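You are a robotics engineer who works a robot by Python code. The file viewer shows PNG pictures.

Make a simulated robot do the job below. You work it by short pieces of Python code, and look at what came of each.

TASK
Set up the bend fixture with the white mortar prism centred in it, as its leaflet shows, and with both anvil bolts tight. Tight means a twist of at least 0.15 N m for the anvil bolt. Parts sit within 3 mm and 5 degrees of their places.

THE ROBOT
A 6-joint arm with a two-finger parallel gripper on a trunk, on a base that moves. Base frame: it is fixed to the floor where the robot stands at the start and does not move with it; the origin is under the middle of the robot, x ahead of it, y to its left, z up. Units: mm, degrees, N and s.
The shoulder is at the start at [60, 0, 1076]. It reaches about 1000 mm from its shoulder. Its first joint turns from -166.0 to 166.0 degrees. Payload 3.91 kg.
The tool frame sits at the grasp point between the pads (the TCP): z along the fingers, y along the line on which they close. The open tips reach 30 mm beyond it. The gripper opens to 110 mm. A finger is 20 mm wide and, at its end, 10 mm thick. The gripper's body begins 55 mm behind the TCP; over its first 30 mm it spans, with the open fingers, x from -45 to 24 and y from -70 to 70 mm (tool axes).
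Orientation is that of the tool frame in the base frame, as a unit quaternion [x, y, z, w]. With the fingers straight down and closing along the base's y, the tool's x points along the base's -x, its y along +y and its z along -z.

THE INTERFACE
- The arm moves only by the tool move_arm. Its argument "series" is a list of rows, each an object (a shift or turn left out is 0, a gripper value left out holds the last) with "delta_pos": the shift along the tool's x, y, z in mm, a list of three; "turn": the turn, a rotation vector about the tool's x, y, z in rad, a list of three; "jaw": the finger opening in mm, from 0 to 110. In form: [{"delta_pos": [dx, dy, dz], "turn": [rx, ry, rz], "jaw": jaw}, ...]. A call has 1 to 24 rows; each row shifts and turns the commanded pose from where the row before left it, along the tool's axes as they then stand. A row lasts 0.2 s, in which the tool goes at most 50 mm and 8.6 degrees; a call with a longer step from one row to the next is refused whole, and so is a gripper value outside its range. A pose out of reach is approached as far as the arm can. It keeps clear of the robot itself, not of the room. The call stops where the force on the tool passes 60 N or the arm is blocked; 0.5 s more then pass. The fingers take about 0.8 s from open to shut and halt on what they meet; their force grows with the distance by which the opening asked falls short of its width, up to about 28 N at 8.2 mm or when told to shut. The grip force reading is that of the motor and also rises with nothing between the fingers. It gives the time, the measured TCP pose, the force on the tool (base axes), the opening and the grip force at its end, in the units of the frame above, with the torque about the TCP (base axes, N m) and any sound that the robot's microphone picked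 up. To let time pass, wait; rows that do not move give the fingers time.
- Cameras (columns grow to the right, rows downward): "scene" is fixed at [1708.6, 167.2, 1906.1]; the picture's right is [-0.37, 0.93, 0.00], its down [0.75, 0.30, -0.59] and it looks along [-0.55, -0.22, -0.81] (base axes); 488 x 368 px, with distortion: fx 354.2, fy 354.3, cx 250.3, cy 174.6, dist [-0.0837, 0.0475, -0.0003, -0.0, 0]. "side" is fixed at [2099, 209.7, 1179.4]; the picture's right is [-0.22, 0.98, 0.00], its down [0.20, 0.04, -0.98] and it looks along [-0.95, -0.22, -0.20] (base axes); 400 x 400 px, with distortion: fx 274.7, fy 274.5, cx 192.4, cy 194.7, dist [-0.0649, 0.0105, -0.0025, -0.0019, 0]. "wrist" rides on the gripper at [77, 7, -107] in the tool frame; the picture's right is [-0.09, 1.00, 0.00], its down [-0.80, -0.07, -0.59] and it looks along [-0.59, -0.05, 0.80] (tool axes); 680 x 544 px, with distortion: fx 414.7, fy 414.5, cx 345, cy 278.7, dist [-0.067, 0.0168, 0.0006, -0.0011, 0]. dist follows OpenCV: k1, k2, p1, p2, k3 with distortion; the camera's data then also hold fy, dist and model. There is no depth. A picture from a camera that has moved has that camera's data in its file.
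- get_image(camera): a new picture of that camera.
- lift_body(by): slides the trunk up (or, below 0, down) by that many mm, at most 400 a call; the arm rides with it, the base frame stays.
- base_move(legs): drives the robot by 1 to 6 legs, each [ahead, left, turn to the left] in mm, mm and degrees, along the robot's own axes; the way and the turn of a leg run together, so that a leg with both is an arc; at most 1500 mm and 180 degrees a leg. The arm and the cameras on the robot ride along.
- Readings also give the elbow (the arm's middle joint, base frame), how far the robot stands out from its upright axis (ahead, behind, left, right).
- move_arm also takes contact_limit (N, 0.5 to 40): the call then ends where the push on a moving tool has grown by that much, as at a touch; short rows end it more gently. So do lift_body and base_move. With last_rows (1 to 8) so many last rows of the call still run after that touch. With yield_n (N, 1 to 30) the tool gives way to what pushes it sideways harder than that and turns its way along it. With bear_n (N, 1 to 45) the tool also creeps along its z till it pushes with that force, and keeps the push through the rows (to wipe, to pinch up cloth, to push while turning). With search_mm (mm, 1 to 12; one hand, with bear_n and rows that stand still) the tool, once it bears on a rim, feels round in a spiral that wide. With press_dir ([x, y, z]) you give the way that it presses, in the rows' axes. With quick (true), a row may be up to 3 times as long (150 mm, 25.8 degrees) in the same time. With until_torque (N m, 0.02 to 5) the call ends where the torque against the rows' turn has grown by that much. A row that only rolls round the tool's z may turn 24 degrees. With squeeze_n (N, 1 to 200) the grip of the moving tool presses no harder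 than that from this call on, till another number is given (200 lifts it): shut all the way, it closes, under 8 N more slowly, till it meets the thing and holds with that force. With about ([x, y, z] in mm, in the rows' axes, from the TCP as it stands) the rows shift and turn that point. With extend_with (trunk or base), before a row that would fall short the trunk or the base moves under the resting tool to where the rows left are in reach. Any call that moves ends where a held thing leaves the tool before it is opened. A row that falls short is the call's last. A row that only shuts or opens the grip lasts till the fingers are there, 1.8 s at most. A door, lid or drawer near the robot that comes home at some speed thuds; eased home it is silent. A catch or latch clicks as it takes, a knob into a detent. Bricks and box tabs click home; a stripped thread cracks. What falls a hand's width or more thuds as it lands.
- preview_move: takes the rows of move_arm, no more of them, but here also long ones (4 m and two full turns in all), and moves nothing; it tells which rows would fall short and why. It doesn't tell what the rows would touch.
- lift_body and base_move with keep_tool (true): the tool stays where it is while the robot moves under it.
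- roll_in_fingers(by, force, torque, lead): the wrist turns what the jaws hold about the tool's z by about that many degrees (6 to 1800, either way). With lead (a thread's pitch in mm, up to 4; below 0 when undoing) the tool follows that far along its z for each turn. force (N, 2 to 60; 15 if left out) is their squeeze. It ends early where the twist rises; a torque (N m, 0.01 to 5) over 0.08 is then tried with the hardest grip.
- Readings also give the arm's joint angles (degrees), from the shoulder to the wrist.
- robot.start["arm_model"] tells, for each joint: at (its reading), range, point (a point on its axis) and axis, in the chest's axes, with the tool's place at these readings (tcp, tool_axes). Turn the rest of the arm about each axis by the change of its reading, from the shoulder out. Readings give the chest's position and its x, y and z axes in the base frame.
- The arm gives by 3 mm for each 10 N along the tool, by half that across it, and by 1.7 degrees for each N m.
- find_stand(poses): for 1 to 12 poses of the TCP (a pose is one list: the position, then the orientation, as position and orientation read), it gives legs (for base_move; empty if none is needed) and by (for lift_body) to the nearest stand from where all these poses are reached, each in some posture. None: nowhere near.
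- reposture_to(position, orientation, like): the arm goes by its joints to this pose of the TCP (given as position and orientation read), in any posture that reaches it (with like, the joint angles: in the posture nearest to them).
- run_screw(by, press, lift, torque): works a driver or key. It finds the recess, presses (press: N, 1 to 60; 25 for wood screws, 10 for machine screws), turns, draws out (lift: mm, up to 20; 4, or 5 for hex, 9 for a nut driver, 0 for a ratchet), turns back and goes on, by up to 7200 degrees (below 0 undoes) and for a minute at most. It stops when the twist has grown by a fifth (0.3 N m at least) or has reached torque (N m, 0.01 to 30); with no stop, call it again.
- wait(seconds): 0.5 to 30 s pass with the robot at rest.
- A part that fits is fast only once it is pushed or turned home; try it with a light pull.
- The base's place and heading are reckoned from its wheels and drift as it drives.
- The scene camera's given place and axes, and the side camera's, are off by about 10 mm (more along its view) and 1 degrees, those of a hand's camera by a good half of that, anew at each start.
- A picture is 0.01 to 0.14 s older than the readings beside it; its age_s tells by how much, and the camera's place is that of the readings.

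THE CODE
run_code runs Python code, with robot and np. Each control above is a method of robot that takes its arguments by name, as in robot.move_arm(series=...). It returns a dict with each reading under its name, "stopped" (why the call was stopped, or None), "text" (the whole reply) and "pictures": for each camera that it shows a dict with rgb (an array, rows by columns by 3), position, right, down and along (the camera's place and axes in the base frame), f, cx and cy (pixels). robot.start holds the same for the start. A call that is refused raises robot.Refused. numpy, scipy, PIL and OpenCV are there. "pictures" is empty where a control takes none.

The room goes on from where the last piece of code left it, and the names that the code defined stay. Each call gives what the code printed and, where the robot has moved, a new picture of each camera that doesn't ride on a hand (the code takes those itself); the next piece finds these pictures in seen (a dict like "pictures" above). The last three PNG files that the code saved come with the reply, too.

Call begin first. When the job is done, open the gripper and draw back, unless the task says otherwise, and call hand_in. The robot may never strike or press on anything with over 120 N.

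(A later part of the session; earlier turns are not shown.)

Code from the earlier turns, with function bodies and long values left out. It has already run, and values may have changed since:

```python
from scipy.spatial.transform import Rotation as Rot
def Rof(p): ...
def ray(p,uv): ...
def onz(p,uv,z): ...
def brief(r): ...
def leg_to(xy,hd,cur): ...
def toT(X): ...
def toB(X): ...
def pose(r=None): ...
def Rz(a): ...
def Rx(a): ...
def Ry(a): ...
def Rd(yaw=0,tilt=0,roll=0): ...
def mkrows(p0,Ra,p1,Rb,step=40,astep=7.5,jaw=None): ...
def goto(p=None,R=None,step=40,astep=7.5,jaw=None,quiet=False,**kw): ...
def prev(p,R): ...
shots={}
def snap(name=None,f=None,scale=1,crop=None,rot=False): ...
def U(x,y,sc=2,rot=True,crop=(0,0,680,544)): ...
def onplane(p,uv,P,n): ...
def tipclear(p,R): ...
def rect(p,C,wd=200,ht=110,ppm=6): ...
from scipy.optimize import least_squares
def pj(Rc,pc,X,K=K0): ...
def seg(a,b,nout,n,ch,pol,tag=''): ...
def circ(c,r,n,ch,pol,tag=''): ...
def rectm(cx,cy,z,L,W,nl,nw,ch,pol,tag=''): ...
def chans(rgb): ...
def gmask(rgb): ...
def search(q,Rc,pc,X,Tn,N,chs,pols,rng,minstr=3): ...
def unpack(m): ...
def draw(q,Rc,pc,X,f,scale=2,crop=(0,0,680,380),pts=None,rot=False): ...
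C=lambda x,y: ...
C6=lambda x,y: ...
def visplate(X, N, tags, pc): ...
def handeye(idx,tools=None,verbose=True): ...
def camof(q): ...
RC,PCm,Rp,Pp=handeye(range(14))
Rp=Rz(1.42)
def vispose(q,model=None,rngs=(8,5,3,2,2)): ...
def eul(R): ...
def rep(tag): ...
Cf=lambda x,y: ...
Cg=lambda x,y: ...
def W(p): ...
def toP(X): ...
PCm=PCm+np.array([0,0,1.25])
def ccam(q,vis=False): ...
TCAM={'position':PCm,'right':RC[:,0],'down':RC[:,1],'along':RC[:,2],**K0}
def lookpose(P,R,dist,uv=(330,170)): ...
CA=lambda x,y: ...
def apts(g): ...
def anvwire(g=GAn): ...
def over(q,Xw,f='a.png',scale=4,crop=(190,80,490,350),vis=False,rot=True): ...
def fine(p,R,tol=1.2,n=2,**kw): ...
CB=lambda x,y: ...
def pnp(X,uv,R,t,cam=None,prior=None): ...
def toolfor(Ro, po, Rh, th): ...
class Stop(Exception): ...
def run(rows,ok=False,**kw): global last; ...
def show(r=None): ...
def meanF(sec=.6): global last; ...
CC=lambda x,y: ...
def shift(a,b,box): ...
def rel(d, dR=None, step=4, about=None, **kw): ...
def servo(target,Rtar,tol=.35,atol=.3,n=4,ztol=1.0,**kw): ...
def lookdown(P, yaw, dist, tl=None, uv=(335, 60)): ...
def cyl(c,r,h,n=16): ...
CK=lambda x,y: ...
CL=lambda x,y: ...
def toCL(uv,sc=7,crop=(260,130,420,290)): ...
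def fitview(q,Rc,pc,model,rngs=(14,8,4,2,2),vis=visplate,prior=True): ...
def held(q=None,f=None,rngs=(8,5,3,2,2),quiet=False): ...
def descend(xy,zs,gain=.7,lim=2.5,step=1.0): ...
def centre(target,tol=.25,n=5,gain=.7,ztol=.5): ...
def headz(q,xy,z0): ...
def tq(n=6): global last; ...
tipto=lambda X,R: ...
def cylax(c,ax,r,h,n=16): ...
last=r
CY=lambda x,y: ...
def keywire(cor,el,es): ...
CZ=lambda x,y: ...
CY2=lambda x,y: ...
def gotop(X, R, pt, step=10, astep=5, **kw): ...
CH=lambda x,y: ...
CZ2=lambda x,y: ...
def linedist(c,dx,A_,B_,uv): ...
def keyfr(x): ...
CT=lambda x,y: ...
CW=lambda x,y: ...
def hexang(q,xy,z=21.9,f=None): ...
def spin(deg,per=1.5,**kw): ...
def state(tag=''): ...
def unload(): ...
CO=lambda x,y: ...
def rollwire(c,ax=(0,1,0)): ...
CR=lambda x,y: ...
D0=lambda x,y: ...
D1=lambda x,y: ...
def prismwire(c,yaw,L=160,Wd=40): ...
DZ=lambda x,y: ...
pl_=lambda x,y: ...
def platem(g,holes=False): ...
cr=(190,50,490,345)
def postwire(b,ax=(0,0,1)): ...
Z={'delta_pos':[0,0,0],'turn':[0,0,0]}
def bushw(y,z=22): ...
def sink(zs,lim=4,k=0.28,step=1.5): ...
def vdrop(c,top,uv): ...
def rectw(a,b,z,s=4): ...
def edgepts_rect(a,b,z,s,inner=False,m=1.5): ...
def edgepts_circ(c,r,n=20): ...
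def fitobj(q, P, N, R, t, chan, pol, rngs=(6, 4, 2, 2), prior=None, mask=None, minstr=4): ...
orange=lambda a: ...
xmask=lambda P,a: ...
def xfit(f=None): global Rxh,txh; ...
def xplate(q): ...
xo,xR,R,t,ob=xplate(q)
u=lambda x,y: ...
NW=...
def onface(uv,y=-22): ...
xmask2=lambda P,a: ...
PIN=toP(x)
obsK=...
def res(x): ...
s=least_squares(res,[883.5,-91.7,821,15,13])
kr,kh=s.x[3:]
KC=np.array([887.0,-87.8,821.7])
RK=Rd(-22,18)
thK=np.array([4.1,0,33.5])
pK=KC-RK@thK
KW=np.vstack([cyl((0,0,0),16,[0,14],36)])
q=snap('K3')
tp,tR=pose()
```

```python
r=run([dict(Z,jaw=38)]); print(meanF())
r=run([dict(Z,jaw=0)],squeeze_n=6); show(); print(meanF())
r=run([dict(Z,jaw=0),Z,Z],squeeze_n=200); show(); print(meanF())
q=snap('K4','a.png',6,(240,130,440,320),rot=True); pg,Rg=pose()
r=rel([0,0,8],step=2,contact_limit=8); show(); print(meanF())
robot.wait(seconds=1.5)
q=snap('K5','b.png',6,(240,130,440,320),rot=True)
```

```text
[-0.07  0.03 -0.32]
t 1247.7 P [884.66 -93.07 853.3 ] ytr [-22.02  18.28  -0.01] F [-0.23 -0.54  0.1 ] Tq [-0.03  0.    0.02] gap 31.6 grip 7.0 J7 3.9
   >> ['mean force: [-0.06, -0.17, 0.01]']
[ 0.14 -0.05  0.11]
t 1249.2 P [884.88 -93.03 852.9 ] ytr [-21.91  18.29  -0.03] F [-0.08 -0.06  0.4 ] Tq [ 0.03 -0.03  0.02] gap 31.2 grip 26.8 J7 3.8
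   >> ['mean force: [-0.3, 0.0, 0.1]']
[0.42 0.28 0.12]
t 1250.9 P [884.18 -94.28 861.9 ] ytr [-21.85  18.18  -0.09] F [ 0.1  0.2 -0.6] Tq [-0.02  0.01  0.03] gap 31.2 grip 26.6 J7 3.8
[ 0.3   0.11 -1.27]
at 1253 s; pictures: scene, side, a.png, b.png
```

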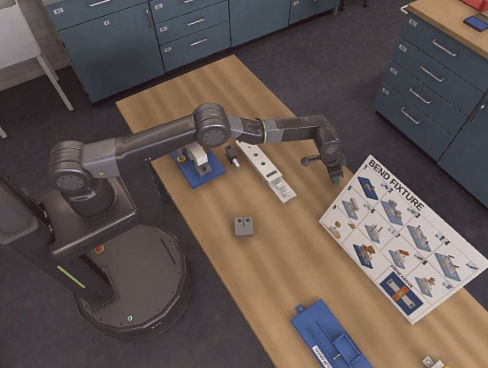

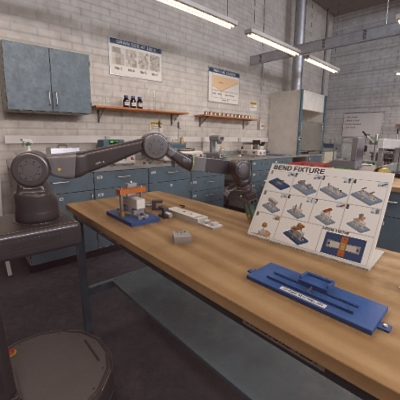

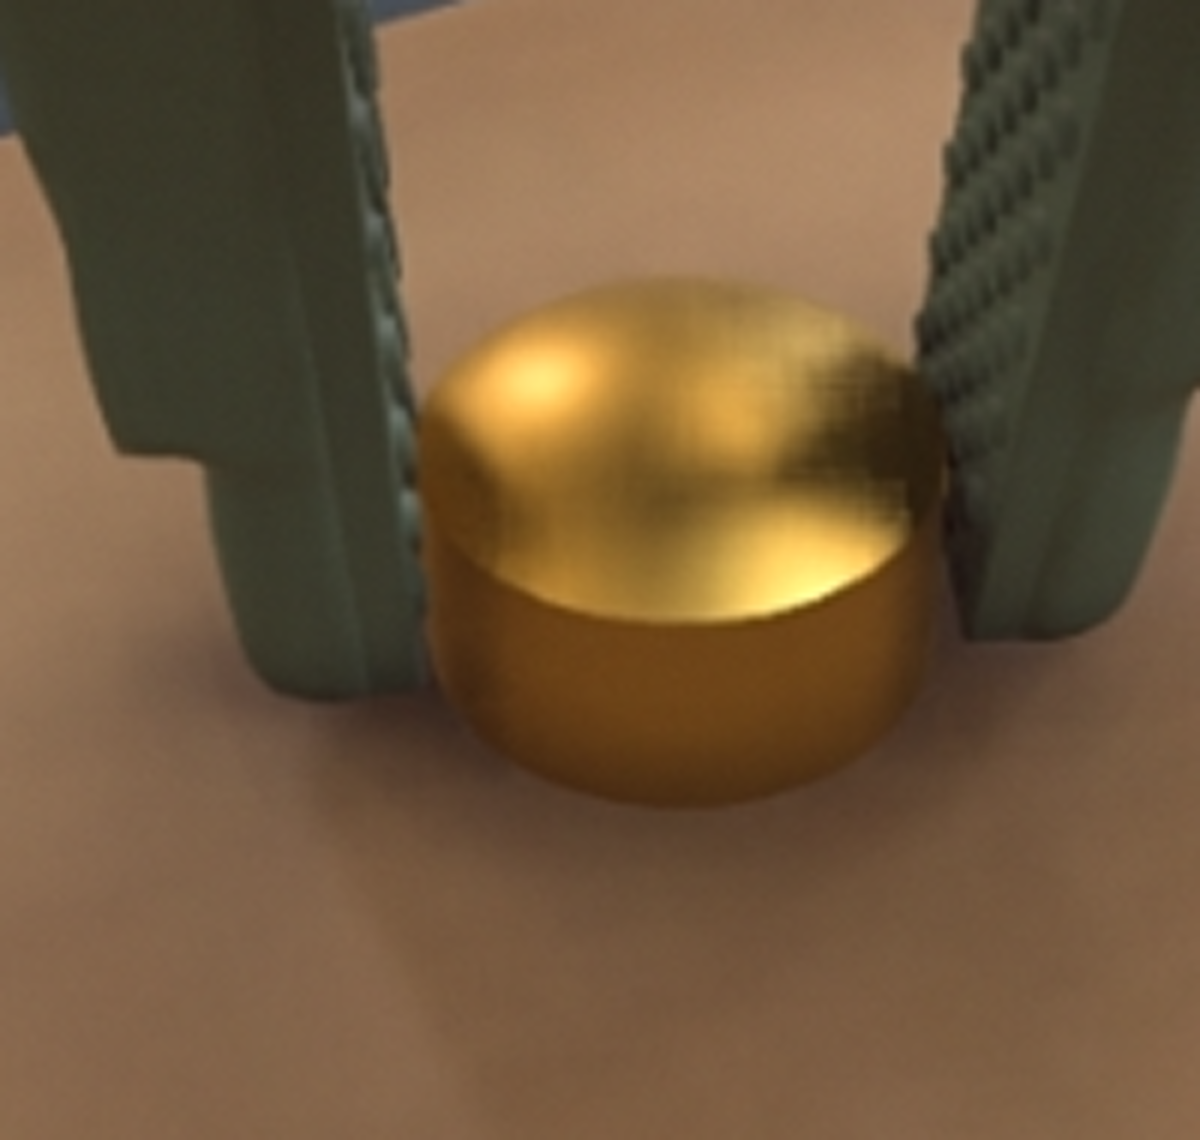

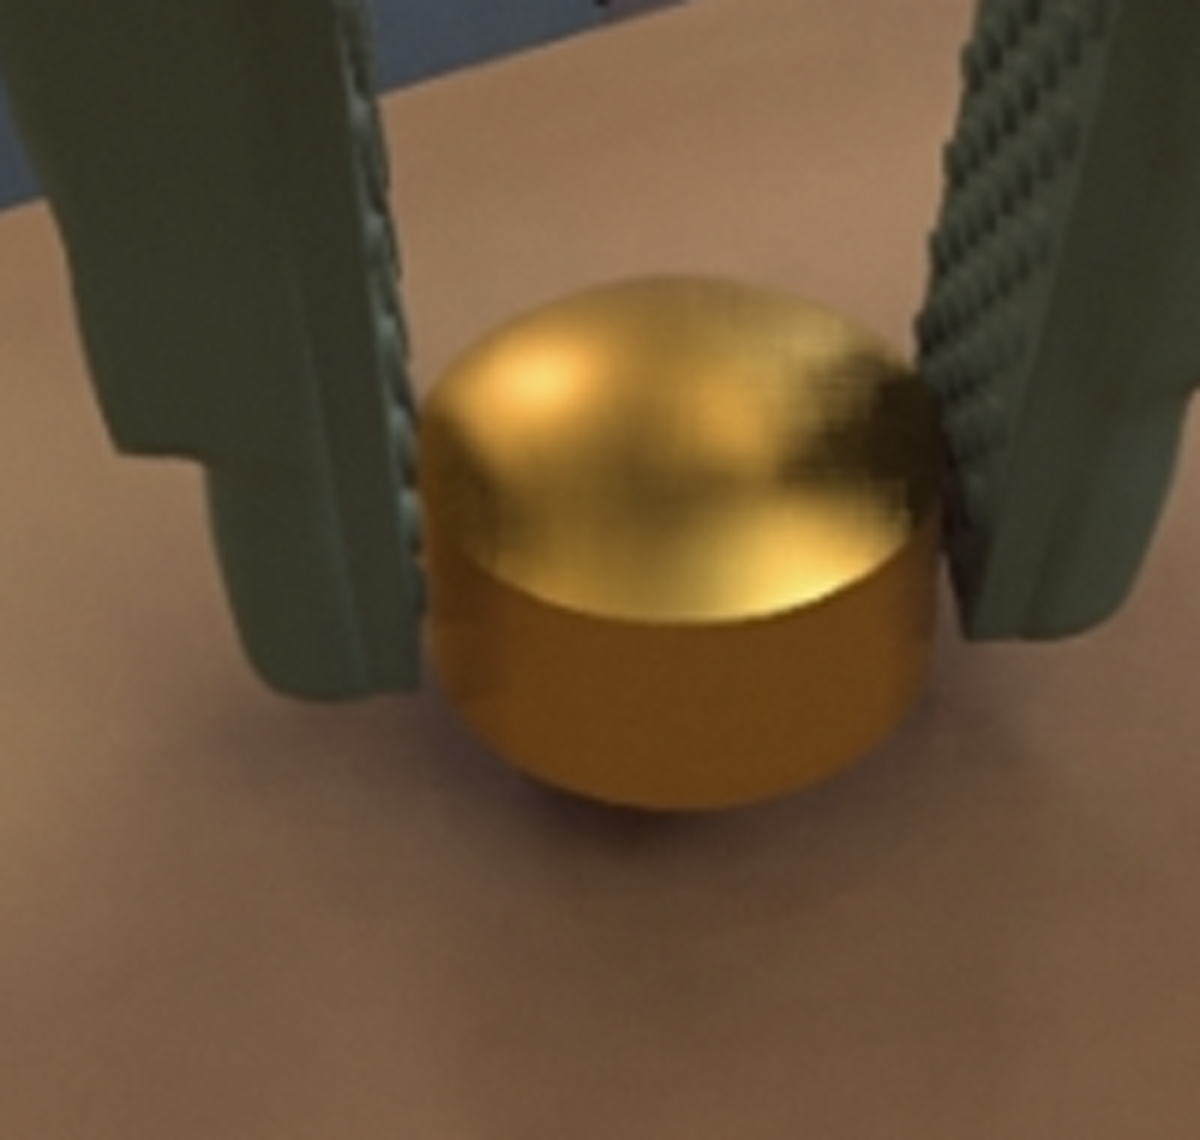

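```python
c6=(240,130,440,320); u6=lambda x,y:U(x,y,6,True,c6)
Rk=Rg.T@Rz(-21.9)   # cap axes in the tool frame (z up, y away from the camera)
a=np.radians(np.arange(-175,-4,5)); N=np.c_[np.cos(a),np.sin(a),0*a]
def capfit(q,t0,r=15.9,h=14.0,f=None):
    P=np.vstack([r*N+[0,0,h],r*N]); NN=np.vstack([N,N])
    keep=np.r_[np.abs(np.degrees(a)+90)<60,np.ones(len(a),bool)]
    R,t,ob=fitobj(q,P[keep],NN[keep],Rk,t0,lambda im:im[...,0]+im[...,1]-2*im[...,2],np.zeros(keep.sum()),rngs=(3,2,1.5),prior=np.array([.1,.1,.1,3,3,3]),minstr=2)
    if f: draw(q,RC,PCm,P@R.T+t,f,6,c6,pts=ob,rot=True)
    return R,t
for r_ in (15.8,16.0): R,t=capfit(shots['K5'],np.array([3.9,-.2,32]),r_,f='a.png')
print('by readings',Rg.T@(KC-pg))
goto(pg+[0,-5,60],Rg,step=8)
goto([800,-250,960],Rd(-12,18.2),step=20)
Rt=Rd(1.42,18.25)
goto([690,-470,1000],Rt,step=20)
goto([640,-490,1055],Rt,step=15)
q=snap('K6'); R,t=capfit(q,np.array([3.9,-.2,32]),f='b.png')
```

```text
fit n 54 res 0.23 t [ 5.36  0.26 29.41] rot [-0.02 18.36 -0.02]
  fit n 52 res 0.24 t [ 4.86  0.16 30.04] rot [-0.01 18.35 -0.02]
by readings [ 4.43 -0.   31.39]
t 1254.9 P [885.34 -97.26 911.6 ] ytr [-21.91  18.29  -0.03] F [ 0.23 -0.32 -0.8 ] Tq [0.04 0.03 0.03] gap 31.2 grip 26.2 J7 3.6
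t 1257.3 P [ 796.82 -249.56  961.5 ] ytr [-12.65  18.13  -0.16] F [ 0.22  0.04 -0.1 ] Tq [-0.02 -0.   -0.02] gap 31.2 grip 26.6 J7 -4.9
t 1260.3 P [ 694.   -471.83 1000.8 ] ytr [ 1.83 18.28  0.06] F [ 0.5  -0.01 -1.  ] Tq [-0.02  0.03 -0.01] gap 31.2 grip 26.6 J7 -22.3
t 1262.5 P [ 639.42 -489.72 1055.6 ] ytr [ 1.83 18.28  0.06] F [ 0.28 -0.04 -1.1 ] Tq [-0.02  0.04  0.01] gap 31.2 grip 27.0 J7 -8.6
  fit n 49 res 0.18 t [ 5.66  0.42 28.67] rot [-0.05 18.32 -0.01]
at 1263 s; pictures: scene, side, a.png, b.png
```

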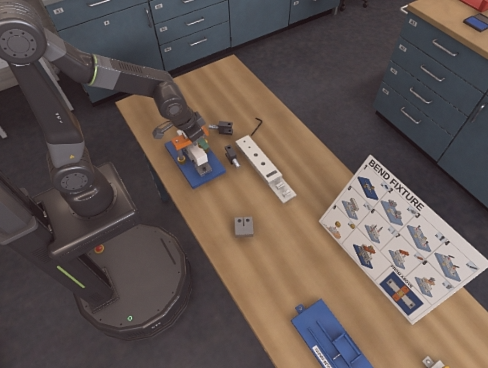

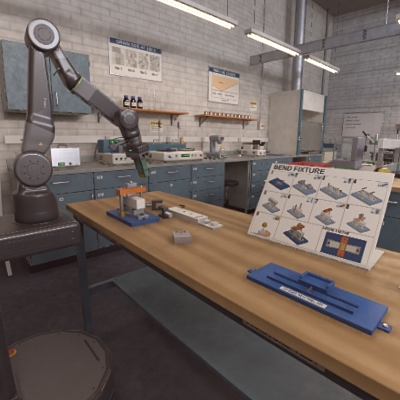

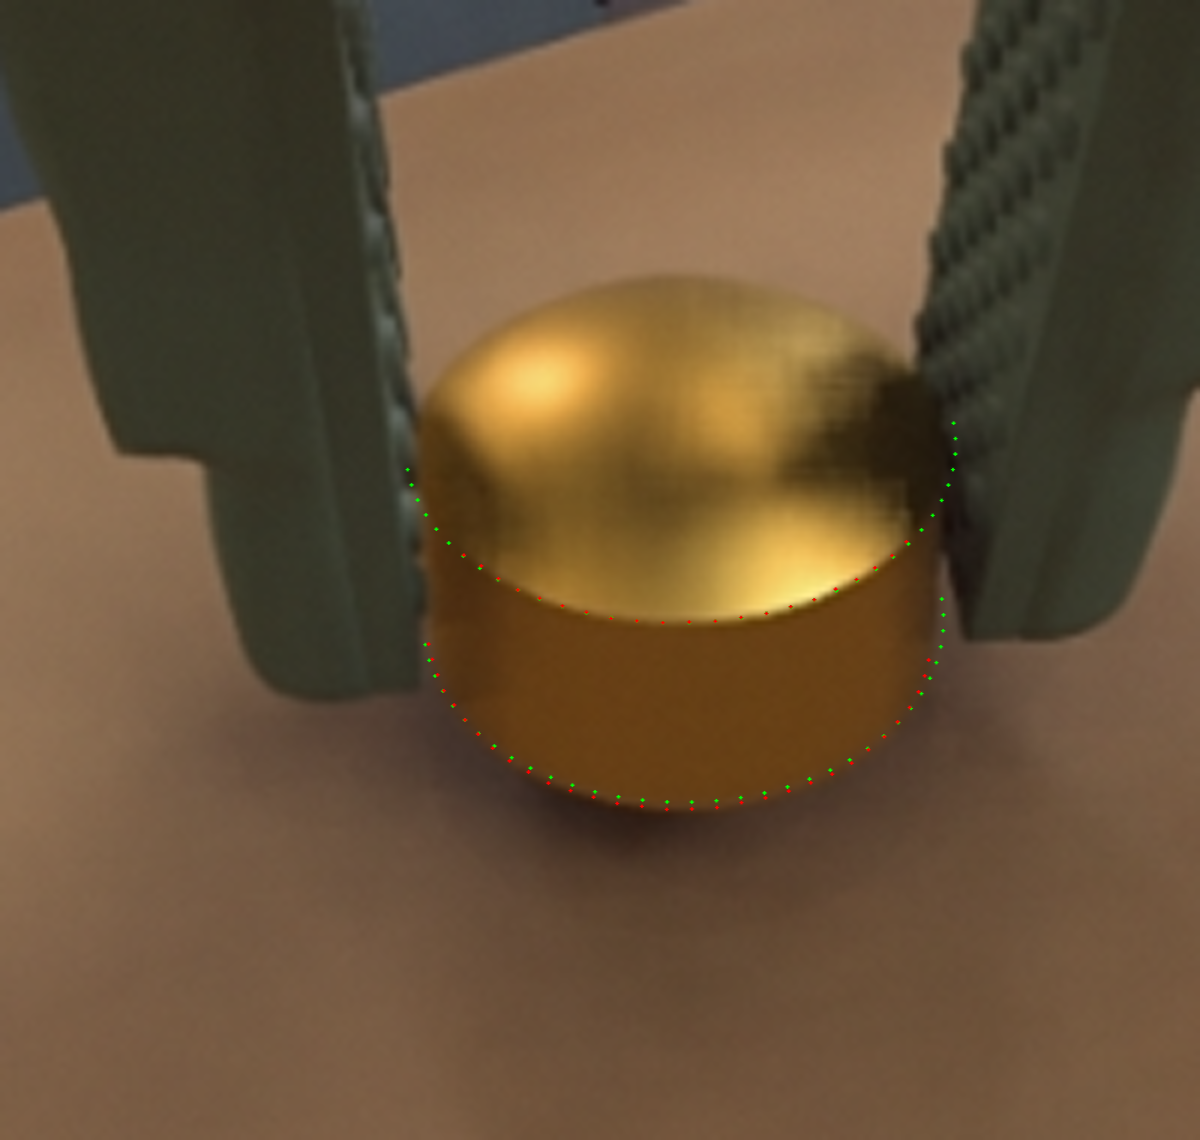

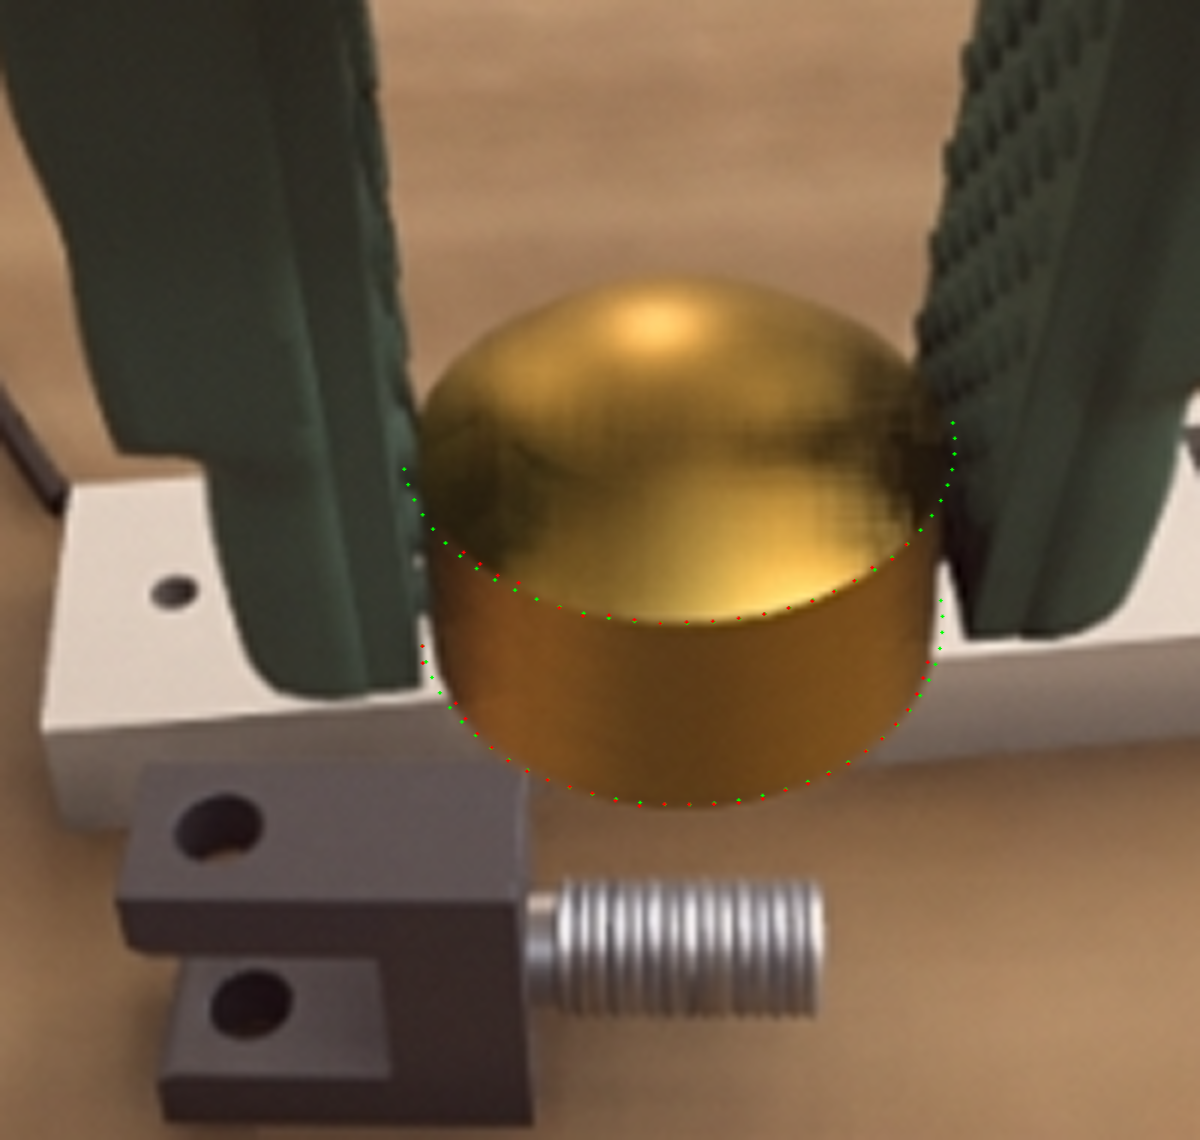

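```python
rim=[(470,553),(540,599),(610,619),(680,624),(760,616),(830,594),(890,556)]
bot=[(445,685),(480,733),(540,777),(610,801),(680,808),(760,799),(830,772),(890,720),(922,668)]
sil=[(431,610),(938,570)]
def res(x,r):
    out=[]
    for pts,z in ((rim,x[3]),(bot,0)):
        for p in pts:
            o,d=ray(TCAM,u6(*p)); o=Rk.T@(o-x[:3]); d=Rk.T@d; X=o+d*(z-o[2])/d[2]; out.append(np.linalg.norm(X[:2])-r)
    for p in sil:
        o,d=ray(TCAM,u6(*p)); o=Rk.T@(o-x[:3]); d=Rk.T@d; out.append(3*(abs(o[0]*d[1]-o[1]*d[0])/np.linalg.norm(d[:2])-r))
    return np.array(out)
for r_ in (15.75,16.0):
    s=least_squares(res,[3.9,-.2,32,14],args=(r_,)); print(r_,s.x,np.round(s.fun,2))
```

```text
15.75 [ 3.59 -0.12 34.11 14.72] [-0.25  0.01  0.06  0.    0.03  0.06 -0.01  0.01 -0.04  0.1   0.13  0.09  0.06 -0.07 -0.42 -0.31 -0.    0.17]
16.0 [ 2.42 -0.32 36.34 14.95] [-0.25  0.01  0.06  0.    0.03  0.06 -0.01  0.01 -0.04  0.1   0.13  0.09  0.06 -0.07 -0.42 -0.31 -0.    0.17]
at 1263 s; pictures: none, as the robot has not moved
```

```python
Rh=Rk.copy(); tA=np.array([3.59,-0.12,34.11]); tB=np.array([2.42,-0.32,36.34]); th=(tA+tB)/2
tp,tR=toolfor(np.eye(3),[11.4,PIN[1],172],Rh,th); print(tp,eul(tR)); goto(tp,tR,step=12)
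q,po,Ro=held(f='b.png'); print(np.degrees(Rot.from_matrix(Ro).as_rotvec()))
over(q,np.array([W(p) for p in NW+[PIN[0],PIN[1],141.5]]),'a.png',4,cr,vis=True)
```

```text
[ 540.2  -494.49 1047.25] [ 1.41 18.29 -0.03]
t 1264.8 P [ 539.89 -493.24 1046.2 ] ytr [ 1.36 18.31  0.03] F [-0.24 -0.18 -1.2 ] Tq [-0.02 -0.02 -0.03] gap 31.2 grip 26.7 J7 17.5
  held at [ 12.15  -2.69 170.51] tool [-0.34 18.15  0.11] n 58 res 0.12 F [-0.24 -0.18 -1.2 ]
[-0.14  0.13 -0.28]
at 1265 s; pictures: scene, side, b.png, a.png
```

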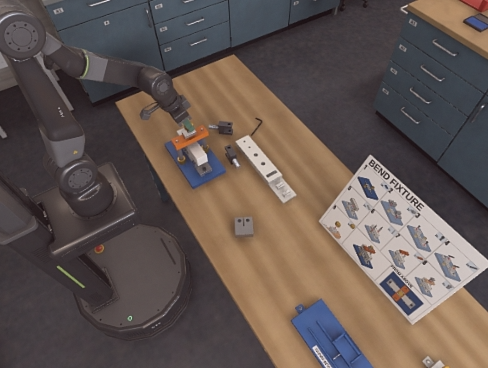

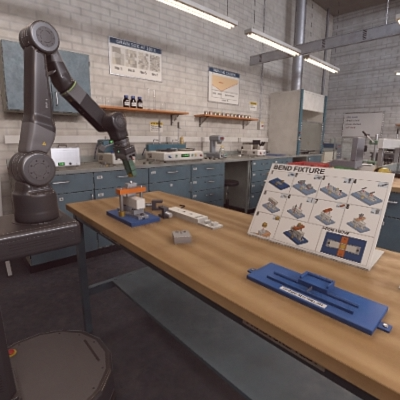

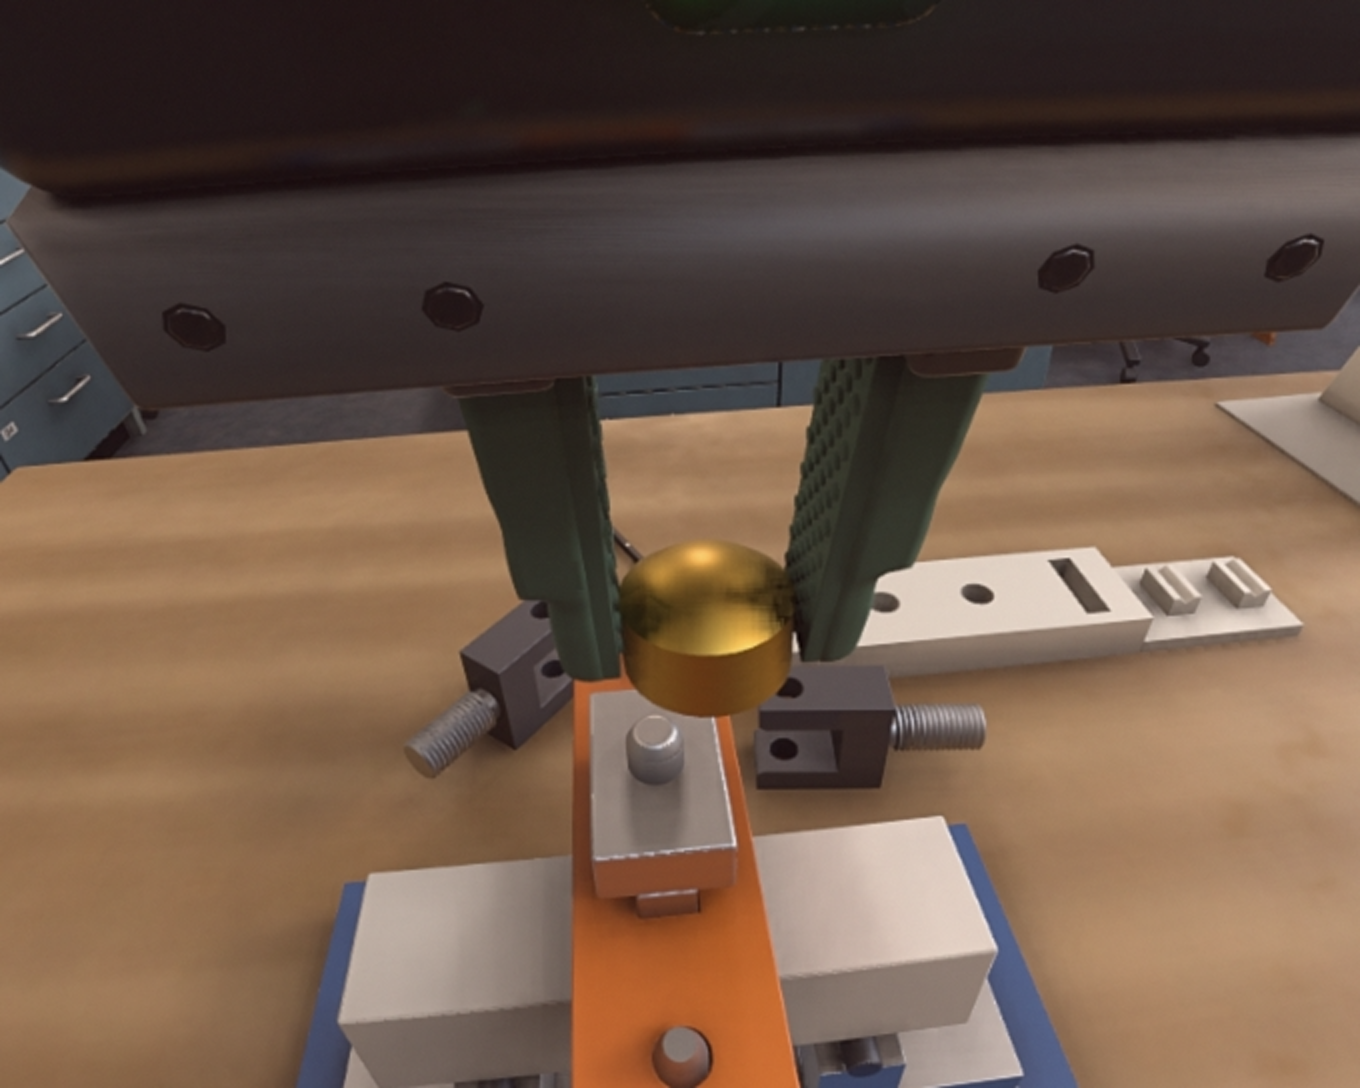

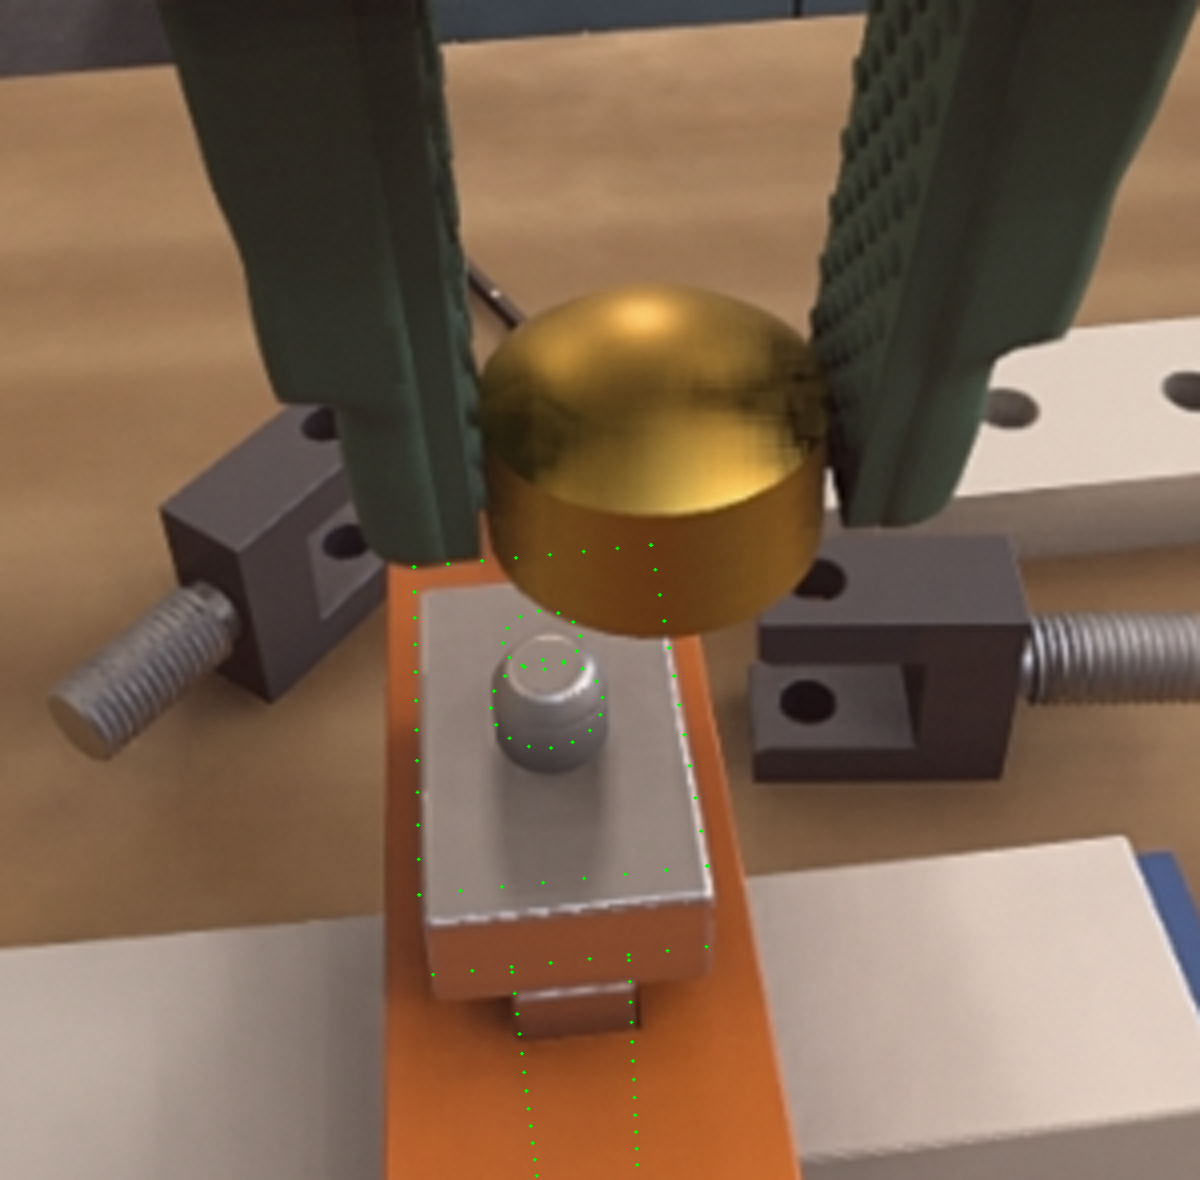

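```python
lum=lambda im:im@[.3,.59,.11]
q8=shots['N8']; vp,vR=q8['vis']; Rw=vR.T@Rp; tw=lambda p:vR.T@(W(p)-vp)
def inplate(R,t): return toP(vp+vR@t),Rp.T@vR@R
def flatfit(P,N,c0,chan,pol,mask=None,minstr=4):
    # position and turn in the plane, at known height
    R,t=Rw,tw(c0)
    for i in range(3):
        R,t,ob=fitobj(q8,P,N,R,t,chan,pol,rngs=(3,2),prior=np.array([.02,.02,1,3,3,.02]),mask=mask,minstr=minstr)
    po,Ro=inplate(R,t); print('   ->',po,np.degrees(Rot.from_matrix(Ro).as_rotvec())); return po,Ro,ob
PP,PN=edgepts_rect(80,20,0,4); k=np.abs(PP[:,0])>30; PP,PN=PP[k],PN[k]
pr=flatfit(PP,PN,[0,0,81.1],lum,-np.ones(len(PP)))
CP_,CN=edgepts_rect(20,64,0,3); k=(CP_[:,1]<-5)|(CP_[:,1]>45); CP_,CN=CP_[k],CN[k]
xr=flatfit(CP_,CN,xo,orange,-np.ones(len(CP_)))
HP,HN=edgepts_rect(13.9,21.9,0,2)
hr=flatfit(HP,HN,[PIN[0],PIN[1],141.5],orange,np.ones(len(HP)))
draw(q8,RC,PCm,np.zeros((1,3))+[0,0,1e4],'a.png',3,(100,0,580,345),pts=np.vstack([pr[2],xr[2],hr[2]]),rot=True)
```

```text
fit n 70 res 0.27 t [ -0.78  -0.57 119.27] rot [-0.05 -0.34 -0.34]
  fit n 70 res 0.26 t [ -0.81  -0.58 119.28] rot [-0.05 -0.34 -0.37]
  fit n 70 res 0.26 t [ -0.81  -0.58 119.29] rot [-0.05 -0.33 -0.37]
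   -> [-0.24  0.35 81.06] [-0.02  0.01  0.48]
  fit n 69 res 0.10 t [-0.51 -1.15 80.92] rot [-0.05 -0.35  0.13]
  fit n 69 res 0.10 t [-0.5  -1.15 80.92] rot [-0.05 -0.35  0.14]
  fit n 69 res 0.10 t [-0.5  -1.15 80.91] rot [-0.04 -0.35  0.13]
   -> [  0.3    0.28 119.45] [ 0.   -0.   -0.02]
  fit n 68 res 0.21 t [ 0.09 -1.09 58.86] rot [-0.05 -0.35 -0.03]
  fit n 68 res 0.19 t [ 0.1  -1.1  58.85] rot [-0.05 -0.35 -0.02]
  fit n 68 res 0.23 t [ 0.1  -1.09 58.85] rot [-0.04 -0.35 -0.04]
   -> [  0.23  -0.19 141.52] [ 0.   -0.    0.16]
at 1265 s; pictures: a.png
```

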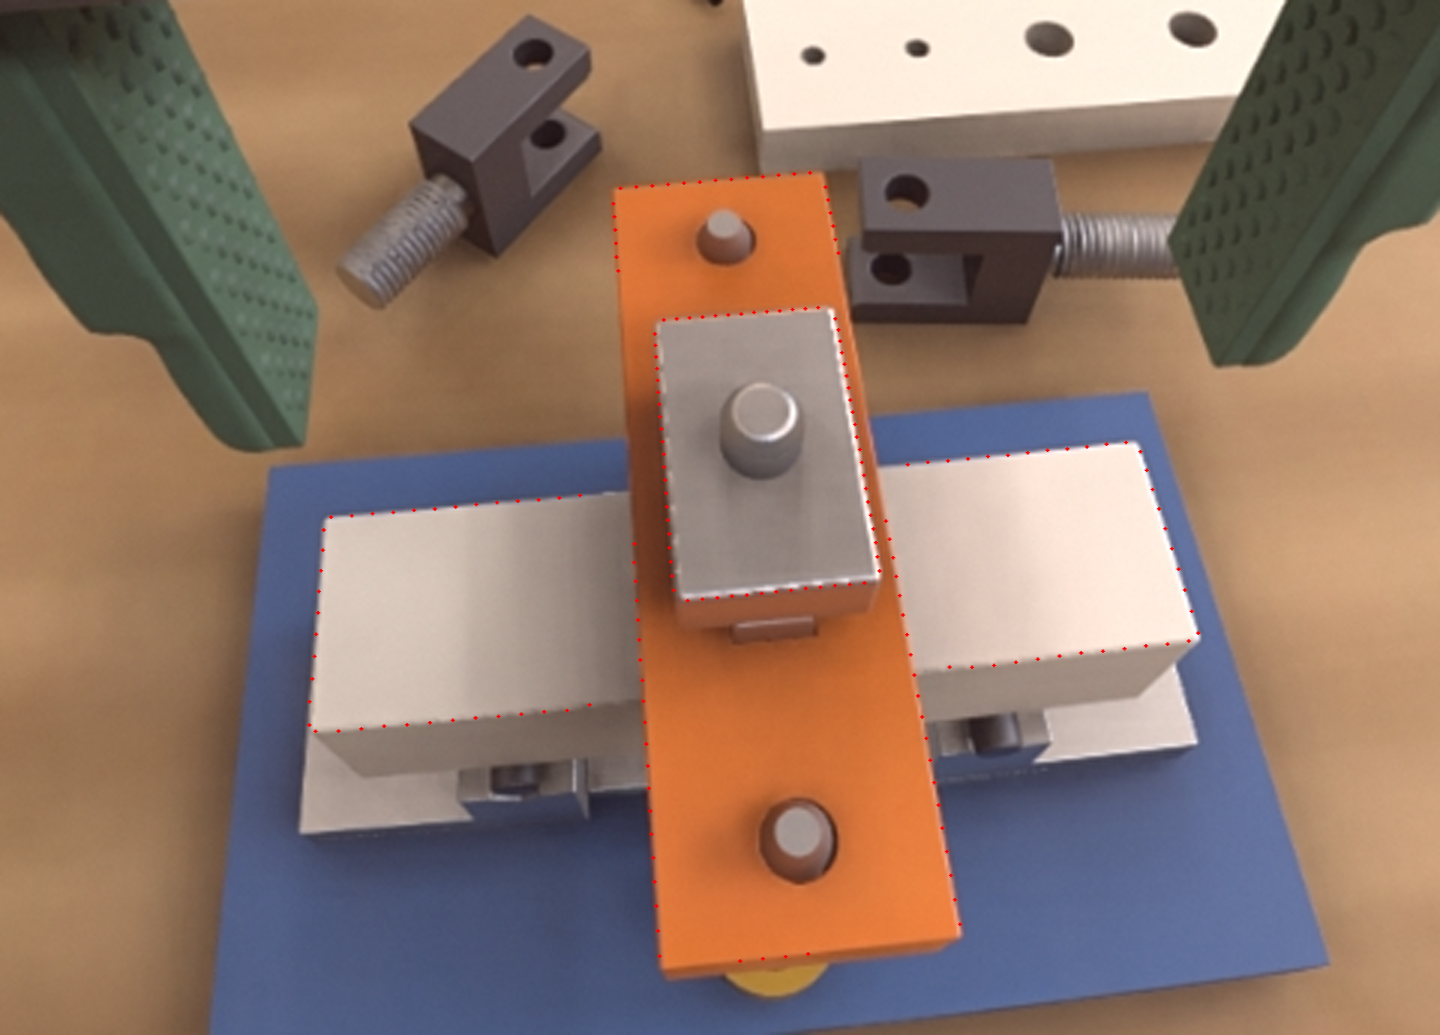

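```python
def place(P,N,o,k): return P[k]@o[1].T+o[0],N[k]@o[1].T
m1=place(PP,PN,pr,np.abs(PP[:,0])>40); m2=place(CP_,CN,xr,(CP_[:,1]<-5)&(CP_[:,1]>-62)); m3=place(HP,HN,hr,HP[:,1]<-8)
FP=np.vstack([m1[0],m2[0],m3[0]]);FN=np.vstack([m1[1],m2[1],m3[1]]);Fpol=np.r_[-np.ones(len(m1[0])),np.ones(len(m2[0])),-np.ones(len(m3[0]))]
import io,contextlib
_vispose_plate=vispose
def vispose(q,model=None,rngs=None):
    tp,tR=q['tool']; c=np.array([0,0,120.])
    with contextlib.redirect_stdout(io.StringIO()):
        R,t,ob=fitobj(q,FP-c,FN,tR.T@Rp,tR.T@(W(c)-tp),lambda im:im[...,2],Fpol,rngs=(7,4,2.5,2),prior=np.array([.15,.15,.25,2,2,2]))
    Rt=Rp@R.T; pt=W(c)-Rt@t; q['vis']=(pt,Rt); q['fit']=(None,None,ob,None,np.ones(len(ob),bool),0.); return pt,Rt
NWp=np.array([W(p) for p in NW+[PIN[0],PIN[1],141.5]])
q,po,Ro=held(); print(np.degrees(Rot.from_matrix(Ro).as_rotvec()), toP(q['tool'][0]+q['tool'][1]@th))
c=ccam(q,True); draw(q,Rof(c),c['position'],NWp,'a.png',3,(130,0,550,300),pts=q['fit'][2],rot=True)
```

```text
held at [ 11.94   0.51 171.28] tool [ 0.06 18.49  0.19] n 120 res 0.00 F [-0.24 -0.18 -1.2 ]
[0.19 0.21 0.14] [ 11.09   1.02 170.96]
at 1265 s; pictures: a.png
```

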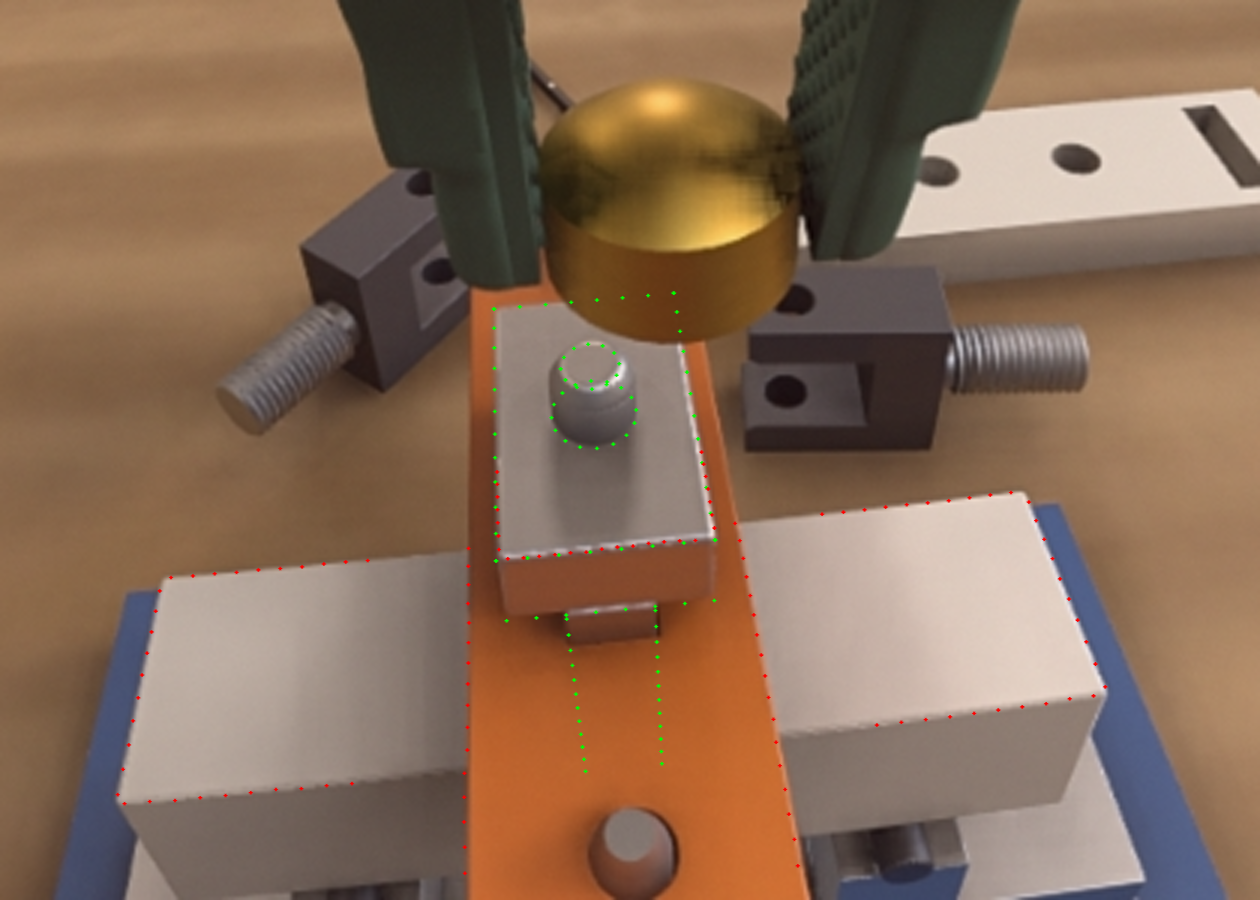

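```python
q,po,Ro=descend([PIN[0]+9.7,PIN[1]],[162,158],lim=2.5,step=1.5)
for i in range(12):
    r=rel([0,0,-1.0],step=.5,contact_limit=1.8,ok=True); F=meanF(); q,po,Ro=held(quiet=True); print(po,F,bool(r['stopped']))
    if F[2]>-0.3 or r['stopped']: break
c=ccam(q,True); draw(q,Rof(c),c['position'],NWp,'a.png',4,cr,rot=True);
```

```text
held at [ 11.95   0.52 171.29] tool [ 0.06 18.48  0.2 ] n 120 res 0.00 F [-0.24 -0.18 -1.2 ]
  held at [ 10.96  -1.25 162.85] tool [ 0.01 18.5   0.3 ] n 124 res 0.00 F [-0.47  0.65 -1.6 ]
F [ 0.26  0.17 -1.21]
  held at [  9.15  -0.07 157.96] tool [ 0.05 18.45  0.22] n 124 res 0.00 F [-0.23 -0.54 -0.4 ]
[  9.19  -0.01 156.88] [-0.44  0.29 -1.02] False
[  9.94  -0.09 156.17] [-0.23 -0.11 -1.33] False
[  9.83   0.12 154.31] [-0.24  0.15 -1.25] False
[  9.99  -0.77 153.71] [ 0.09 -0.13 -1.45] False
[  9.9   -0.15 153.  ] [ 0.05 -0.14 -0.97] False
[  9.87  -0.65 151.92] [-0.2   0.05  0.07] False
at 1276 s; pictures: scene, side, a.png
```

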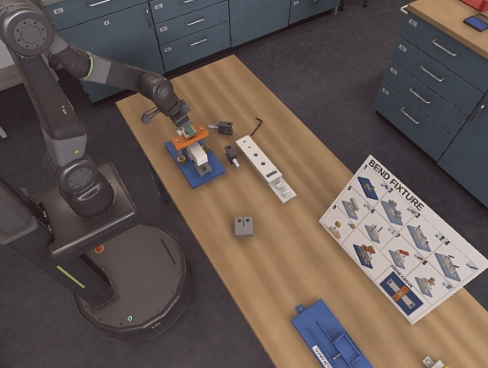

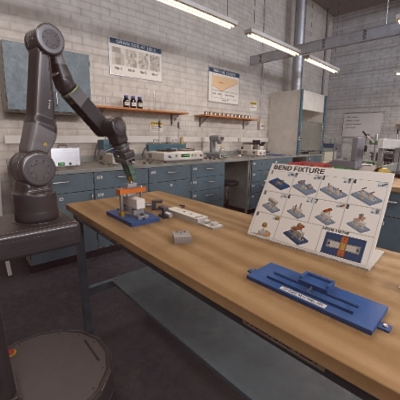

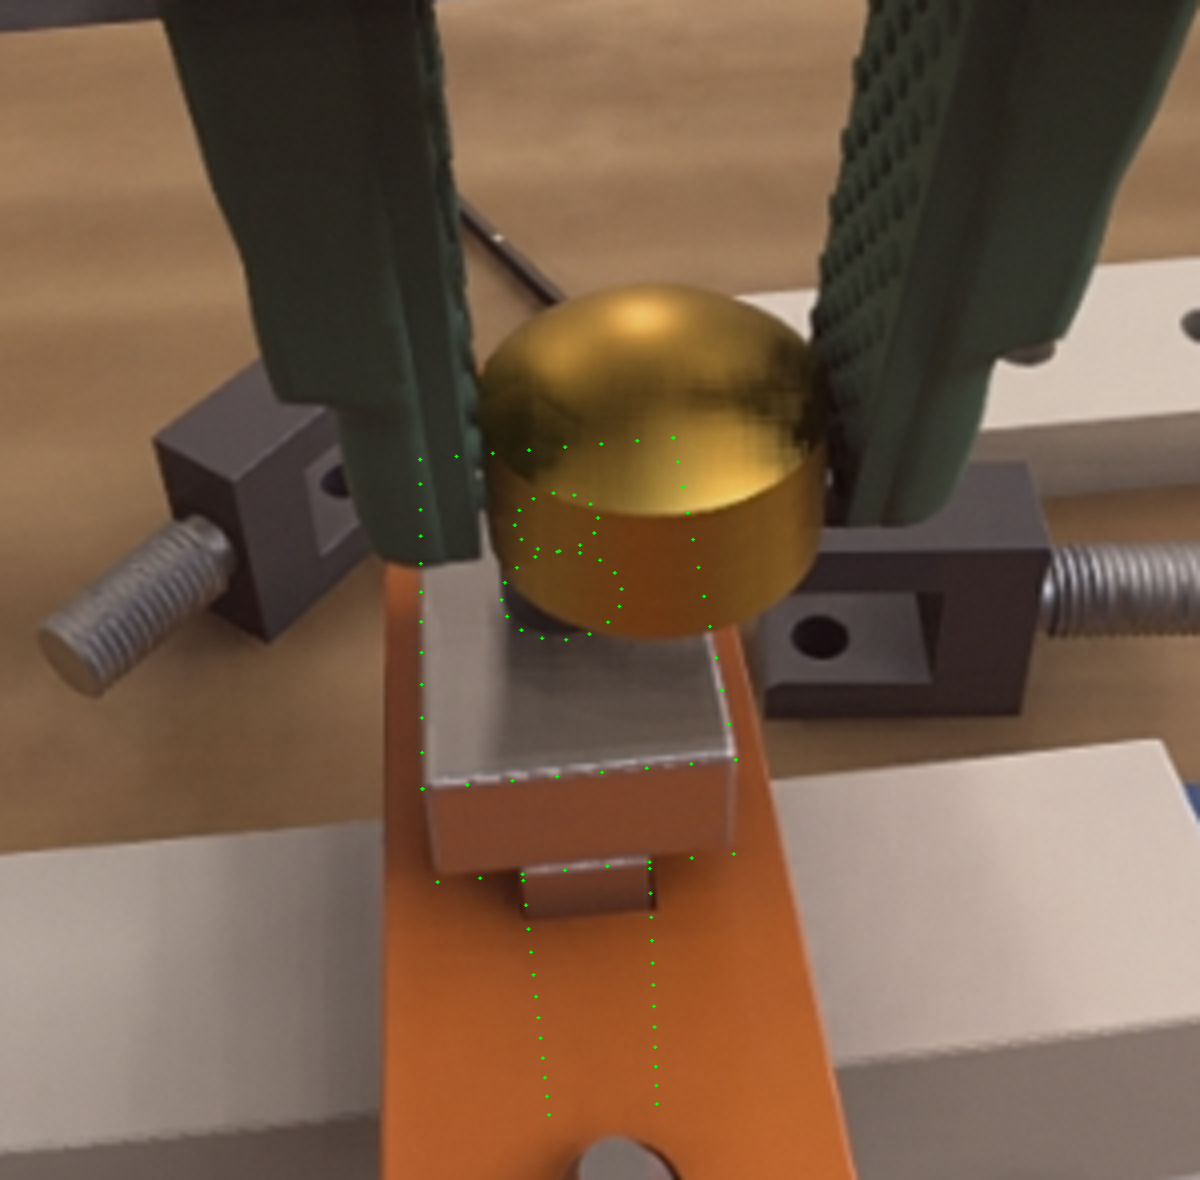

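```python
rel([0,0,4],step=2)
q,po,Ro=centre([PIN[0]-.05,PIN[1],155],tol=.35,ztol=1.2,n=6)
q,po,Ro=descend([PIN[0]-.05,PIN[1]],[152.5,150,148],lim=2,step=.7)
c=ccam(q,True); draw(q,Rof(c),c['position'],NWp,'a.png',4,cr,rot=True); show()
```

```text
held at [  9.39  -0.49 154.99] tool [ 0.   18.44  0.25] n 125 res 0.00 F [-1.01 -0.48 -1.7 ]
  held at [  0.9   -0.72 155.31] tool [ 0.01 18.42  0.2 ] n 125 res 0.00 F [-1.04 -0.26 -0.6 ]
  held at [  0.71  -0.14 155.1 ] tool [ 0.04 18.42  0.22] n 125 res 0.00 F [-0.11 -0.7  -0.6 ]
  held at [  0.72  -0.09 154.84] tool [ 0.04 18.39  0.2 ] n 125 res 0.00 F [-0.09  0.3  -0.8 ]
  held at [  0.09  -0.56 155.25] tool [-0.   18.44  0.22] n 125 res 0.00 F [ 0.38  1.01 -1.6 ]
  held at [ -0.27  -0.62 155.4 ] tool [ 0.02 18.42  0.22] n 125 res 0.00 F [-0.65  0.39 -0.7 ]
  held at [  0.57  -0.05 154.92] tool [ 0.09 18.4   0.21] n 125 res 0.00 F [ 0.56 -0.09 -1.2 ]
  held at [  0.57  -0.06 154.93] tool [ 0.08 18.39  0.21] n 125 res 0.00 F [ 0.56 -0.09 -1.2 ]
  held at [  0.    -0.27 153.18] tool [-0.03 18.48  0.22] n 125 res 0.00 F [ 0.39  0.65 -1.1 ]
  held at [  0.26  -0.46 149.92] tool [ 0.01 18.42  0.24] n 125 res 0.00 F [-0.73  0.33 -0.6 ]
F [-0.25  0.3  -1.1 ]
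  held at [  0.25  -0.33 146.63] tool [ 0.06 18.43  0.27] n 125 res 0.00 F [-0.41 -0.29 -0.9 ]
t 1285.0 P [ 528.38 -493.54 1022.1 ] ytr [ 1.36 18.31  0.03] F [-0.41 -0.29 -0.9 ] Tq [-0.04 -0.03  0.03] gap 31.2 grip 26.8 J7 22.2
   >> ['mean force: [-0.39, -0.03, -1.1]']
at 1285 s; pictures: scene, side, a.png
```

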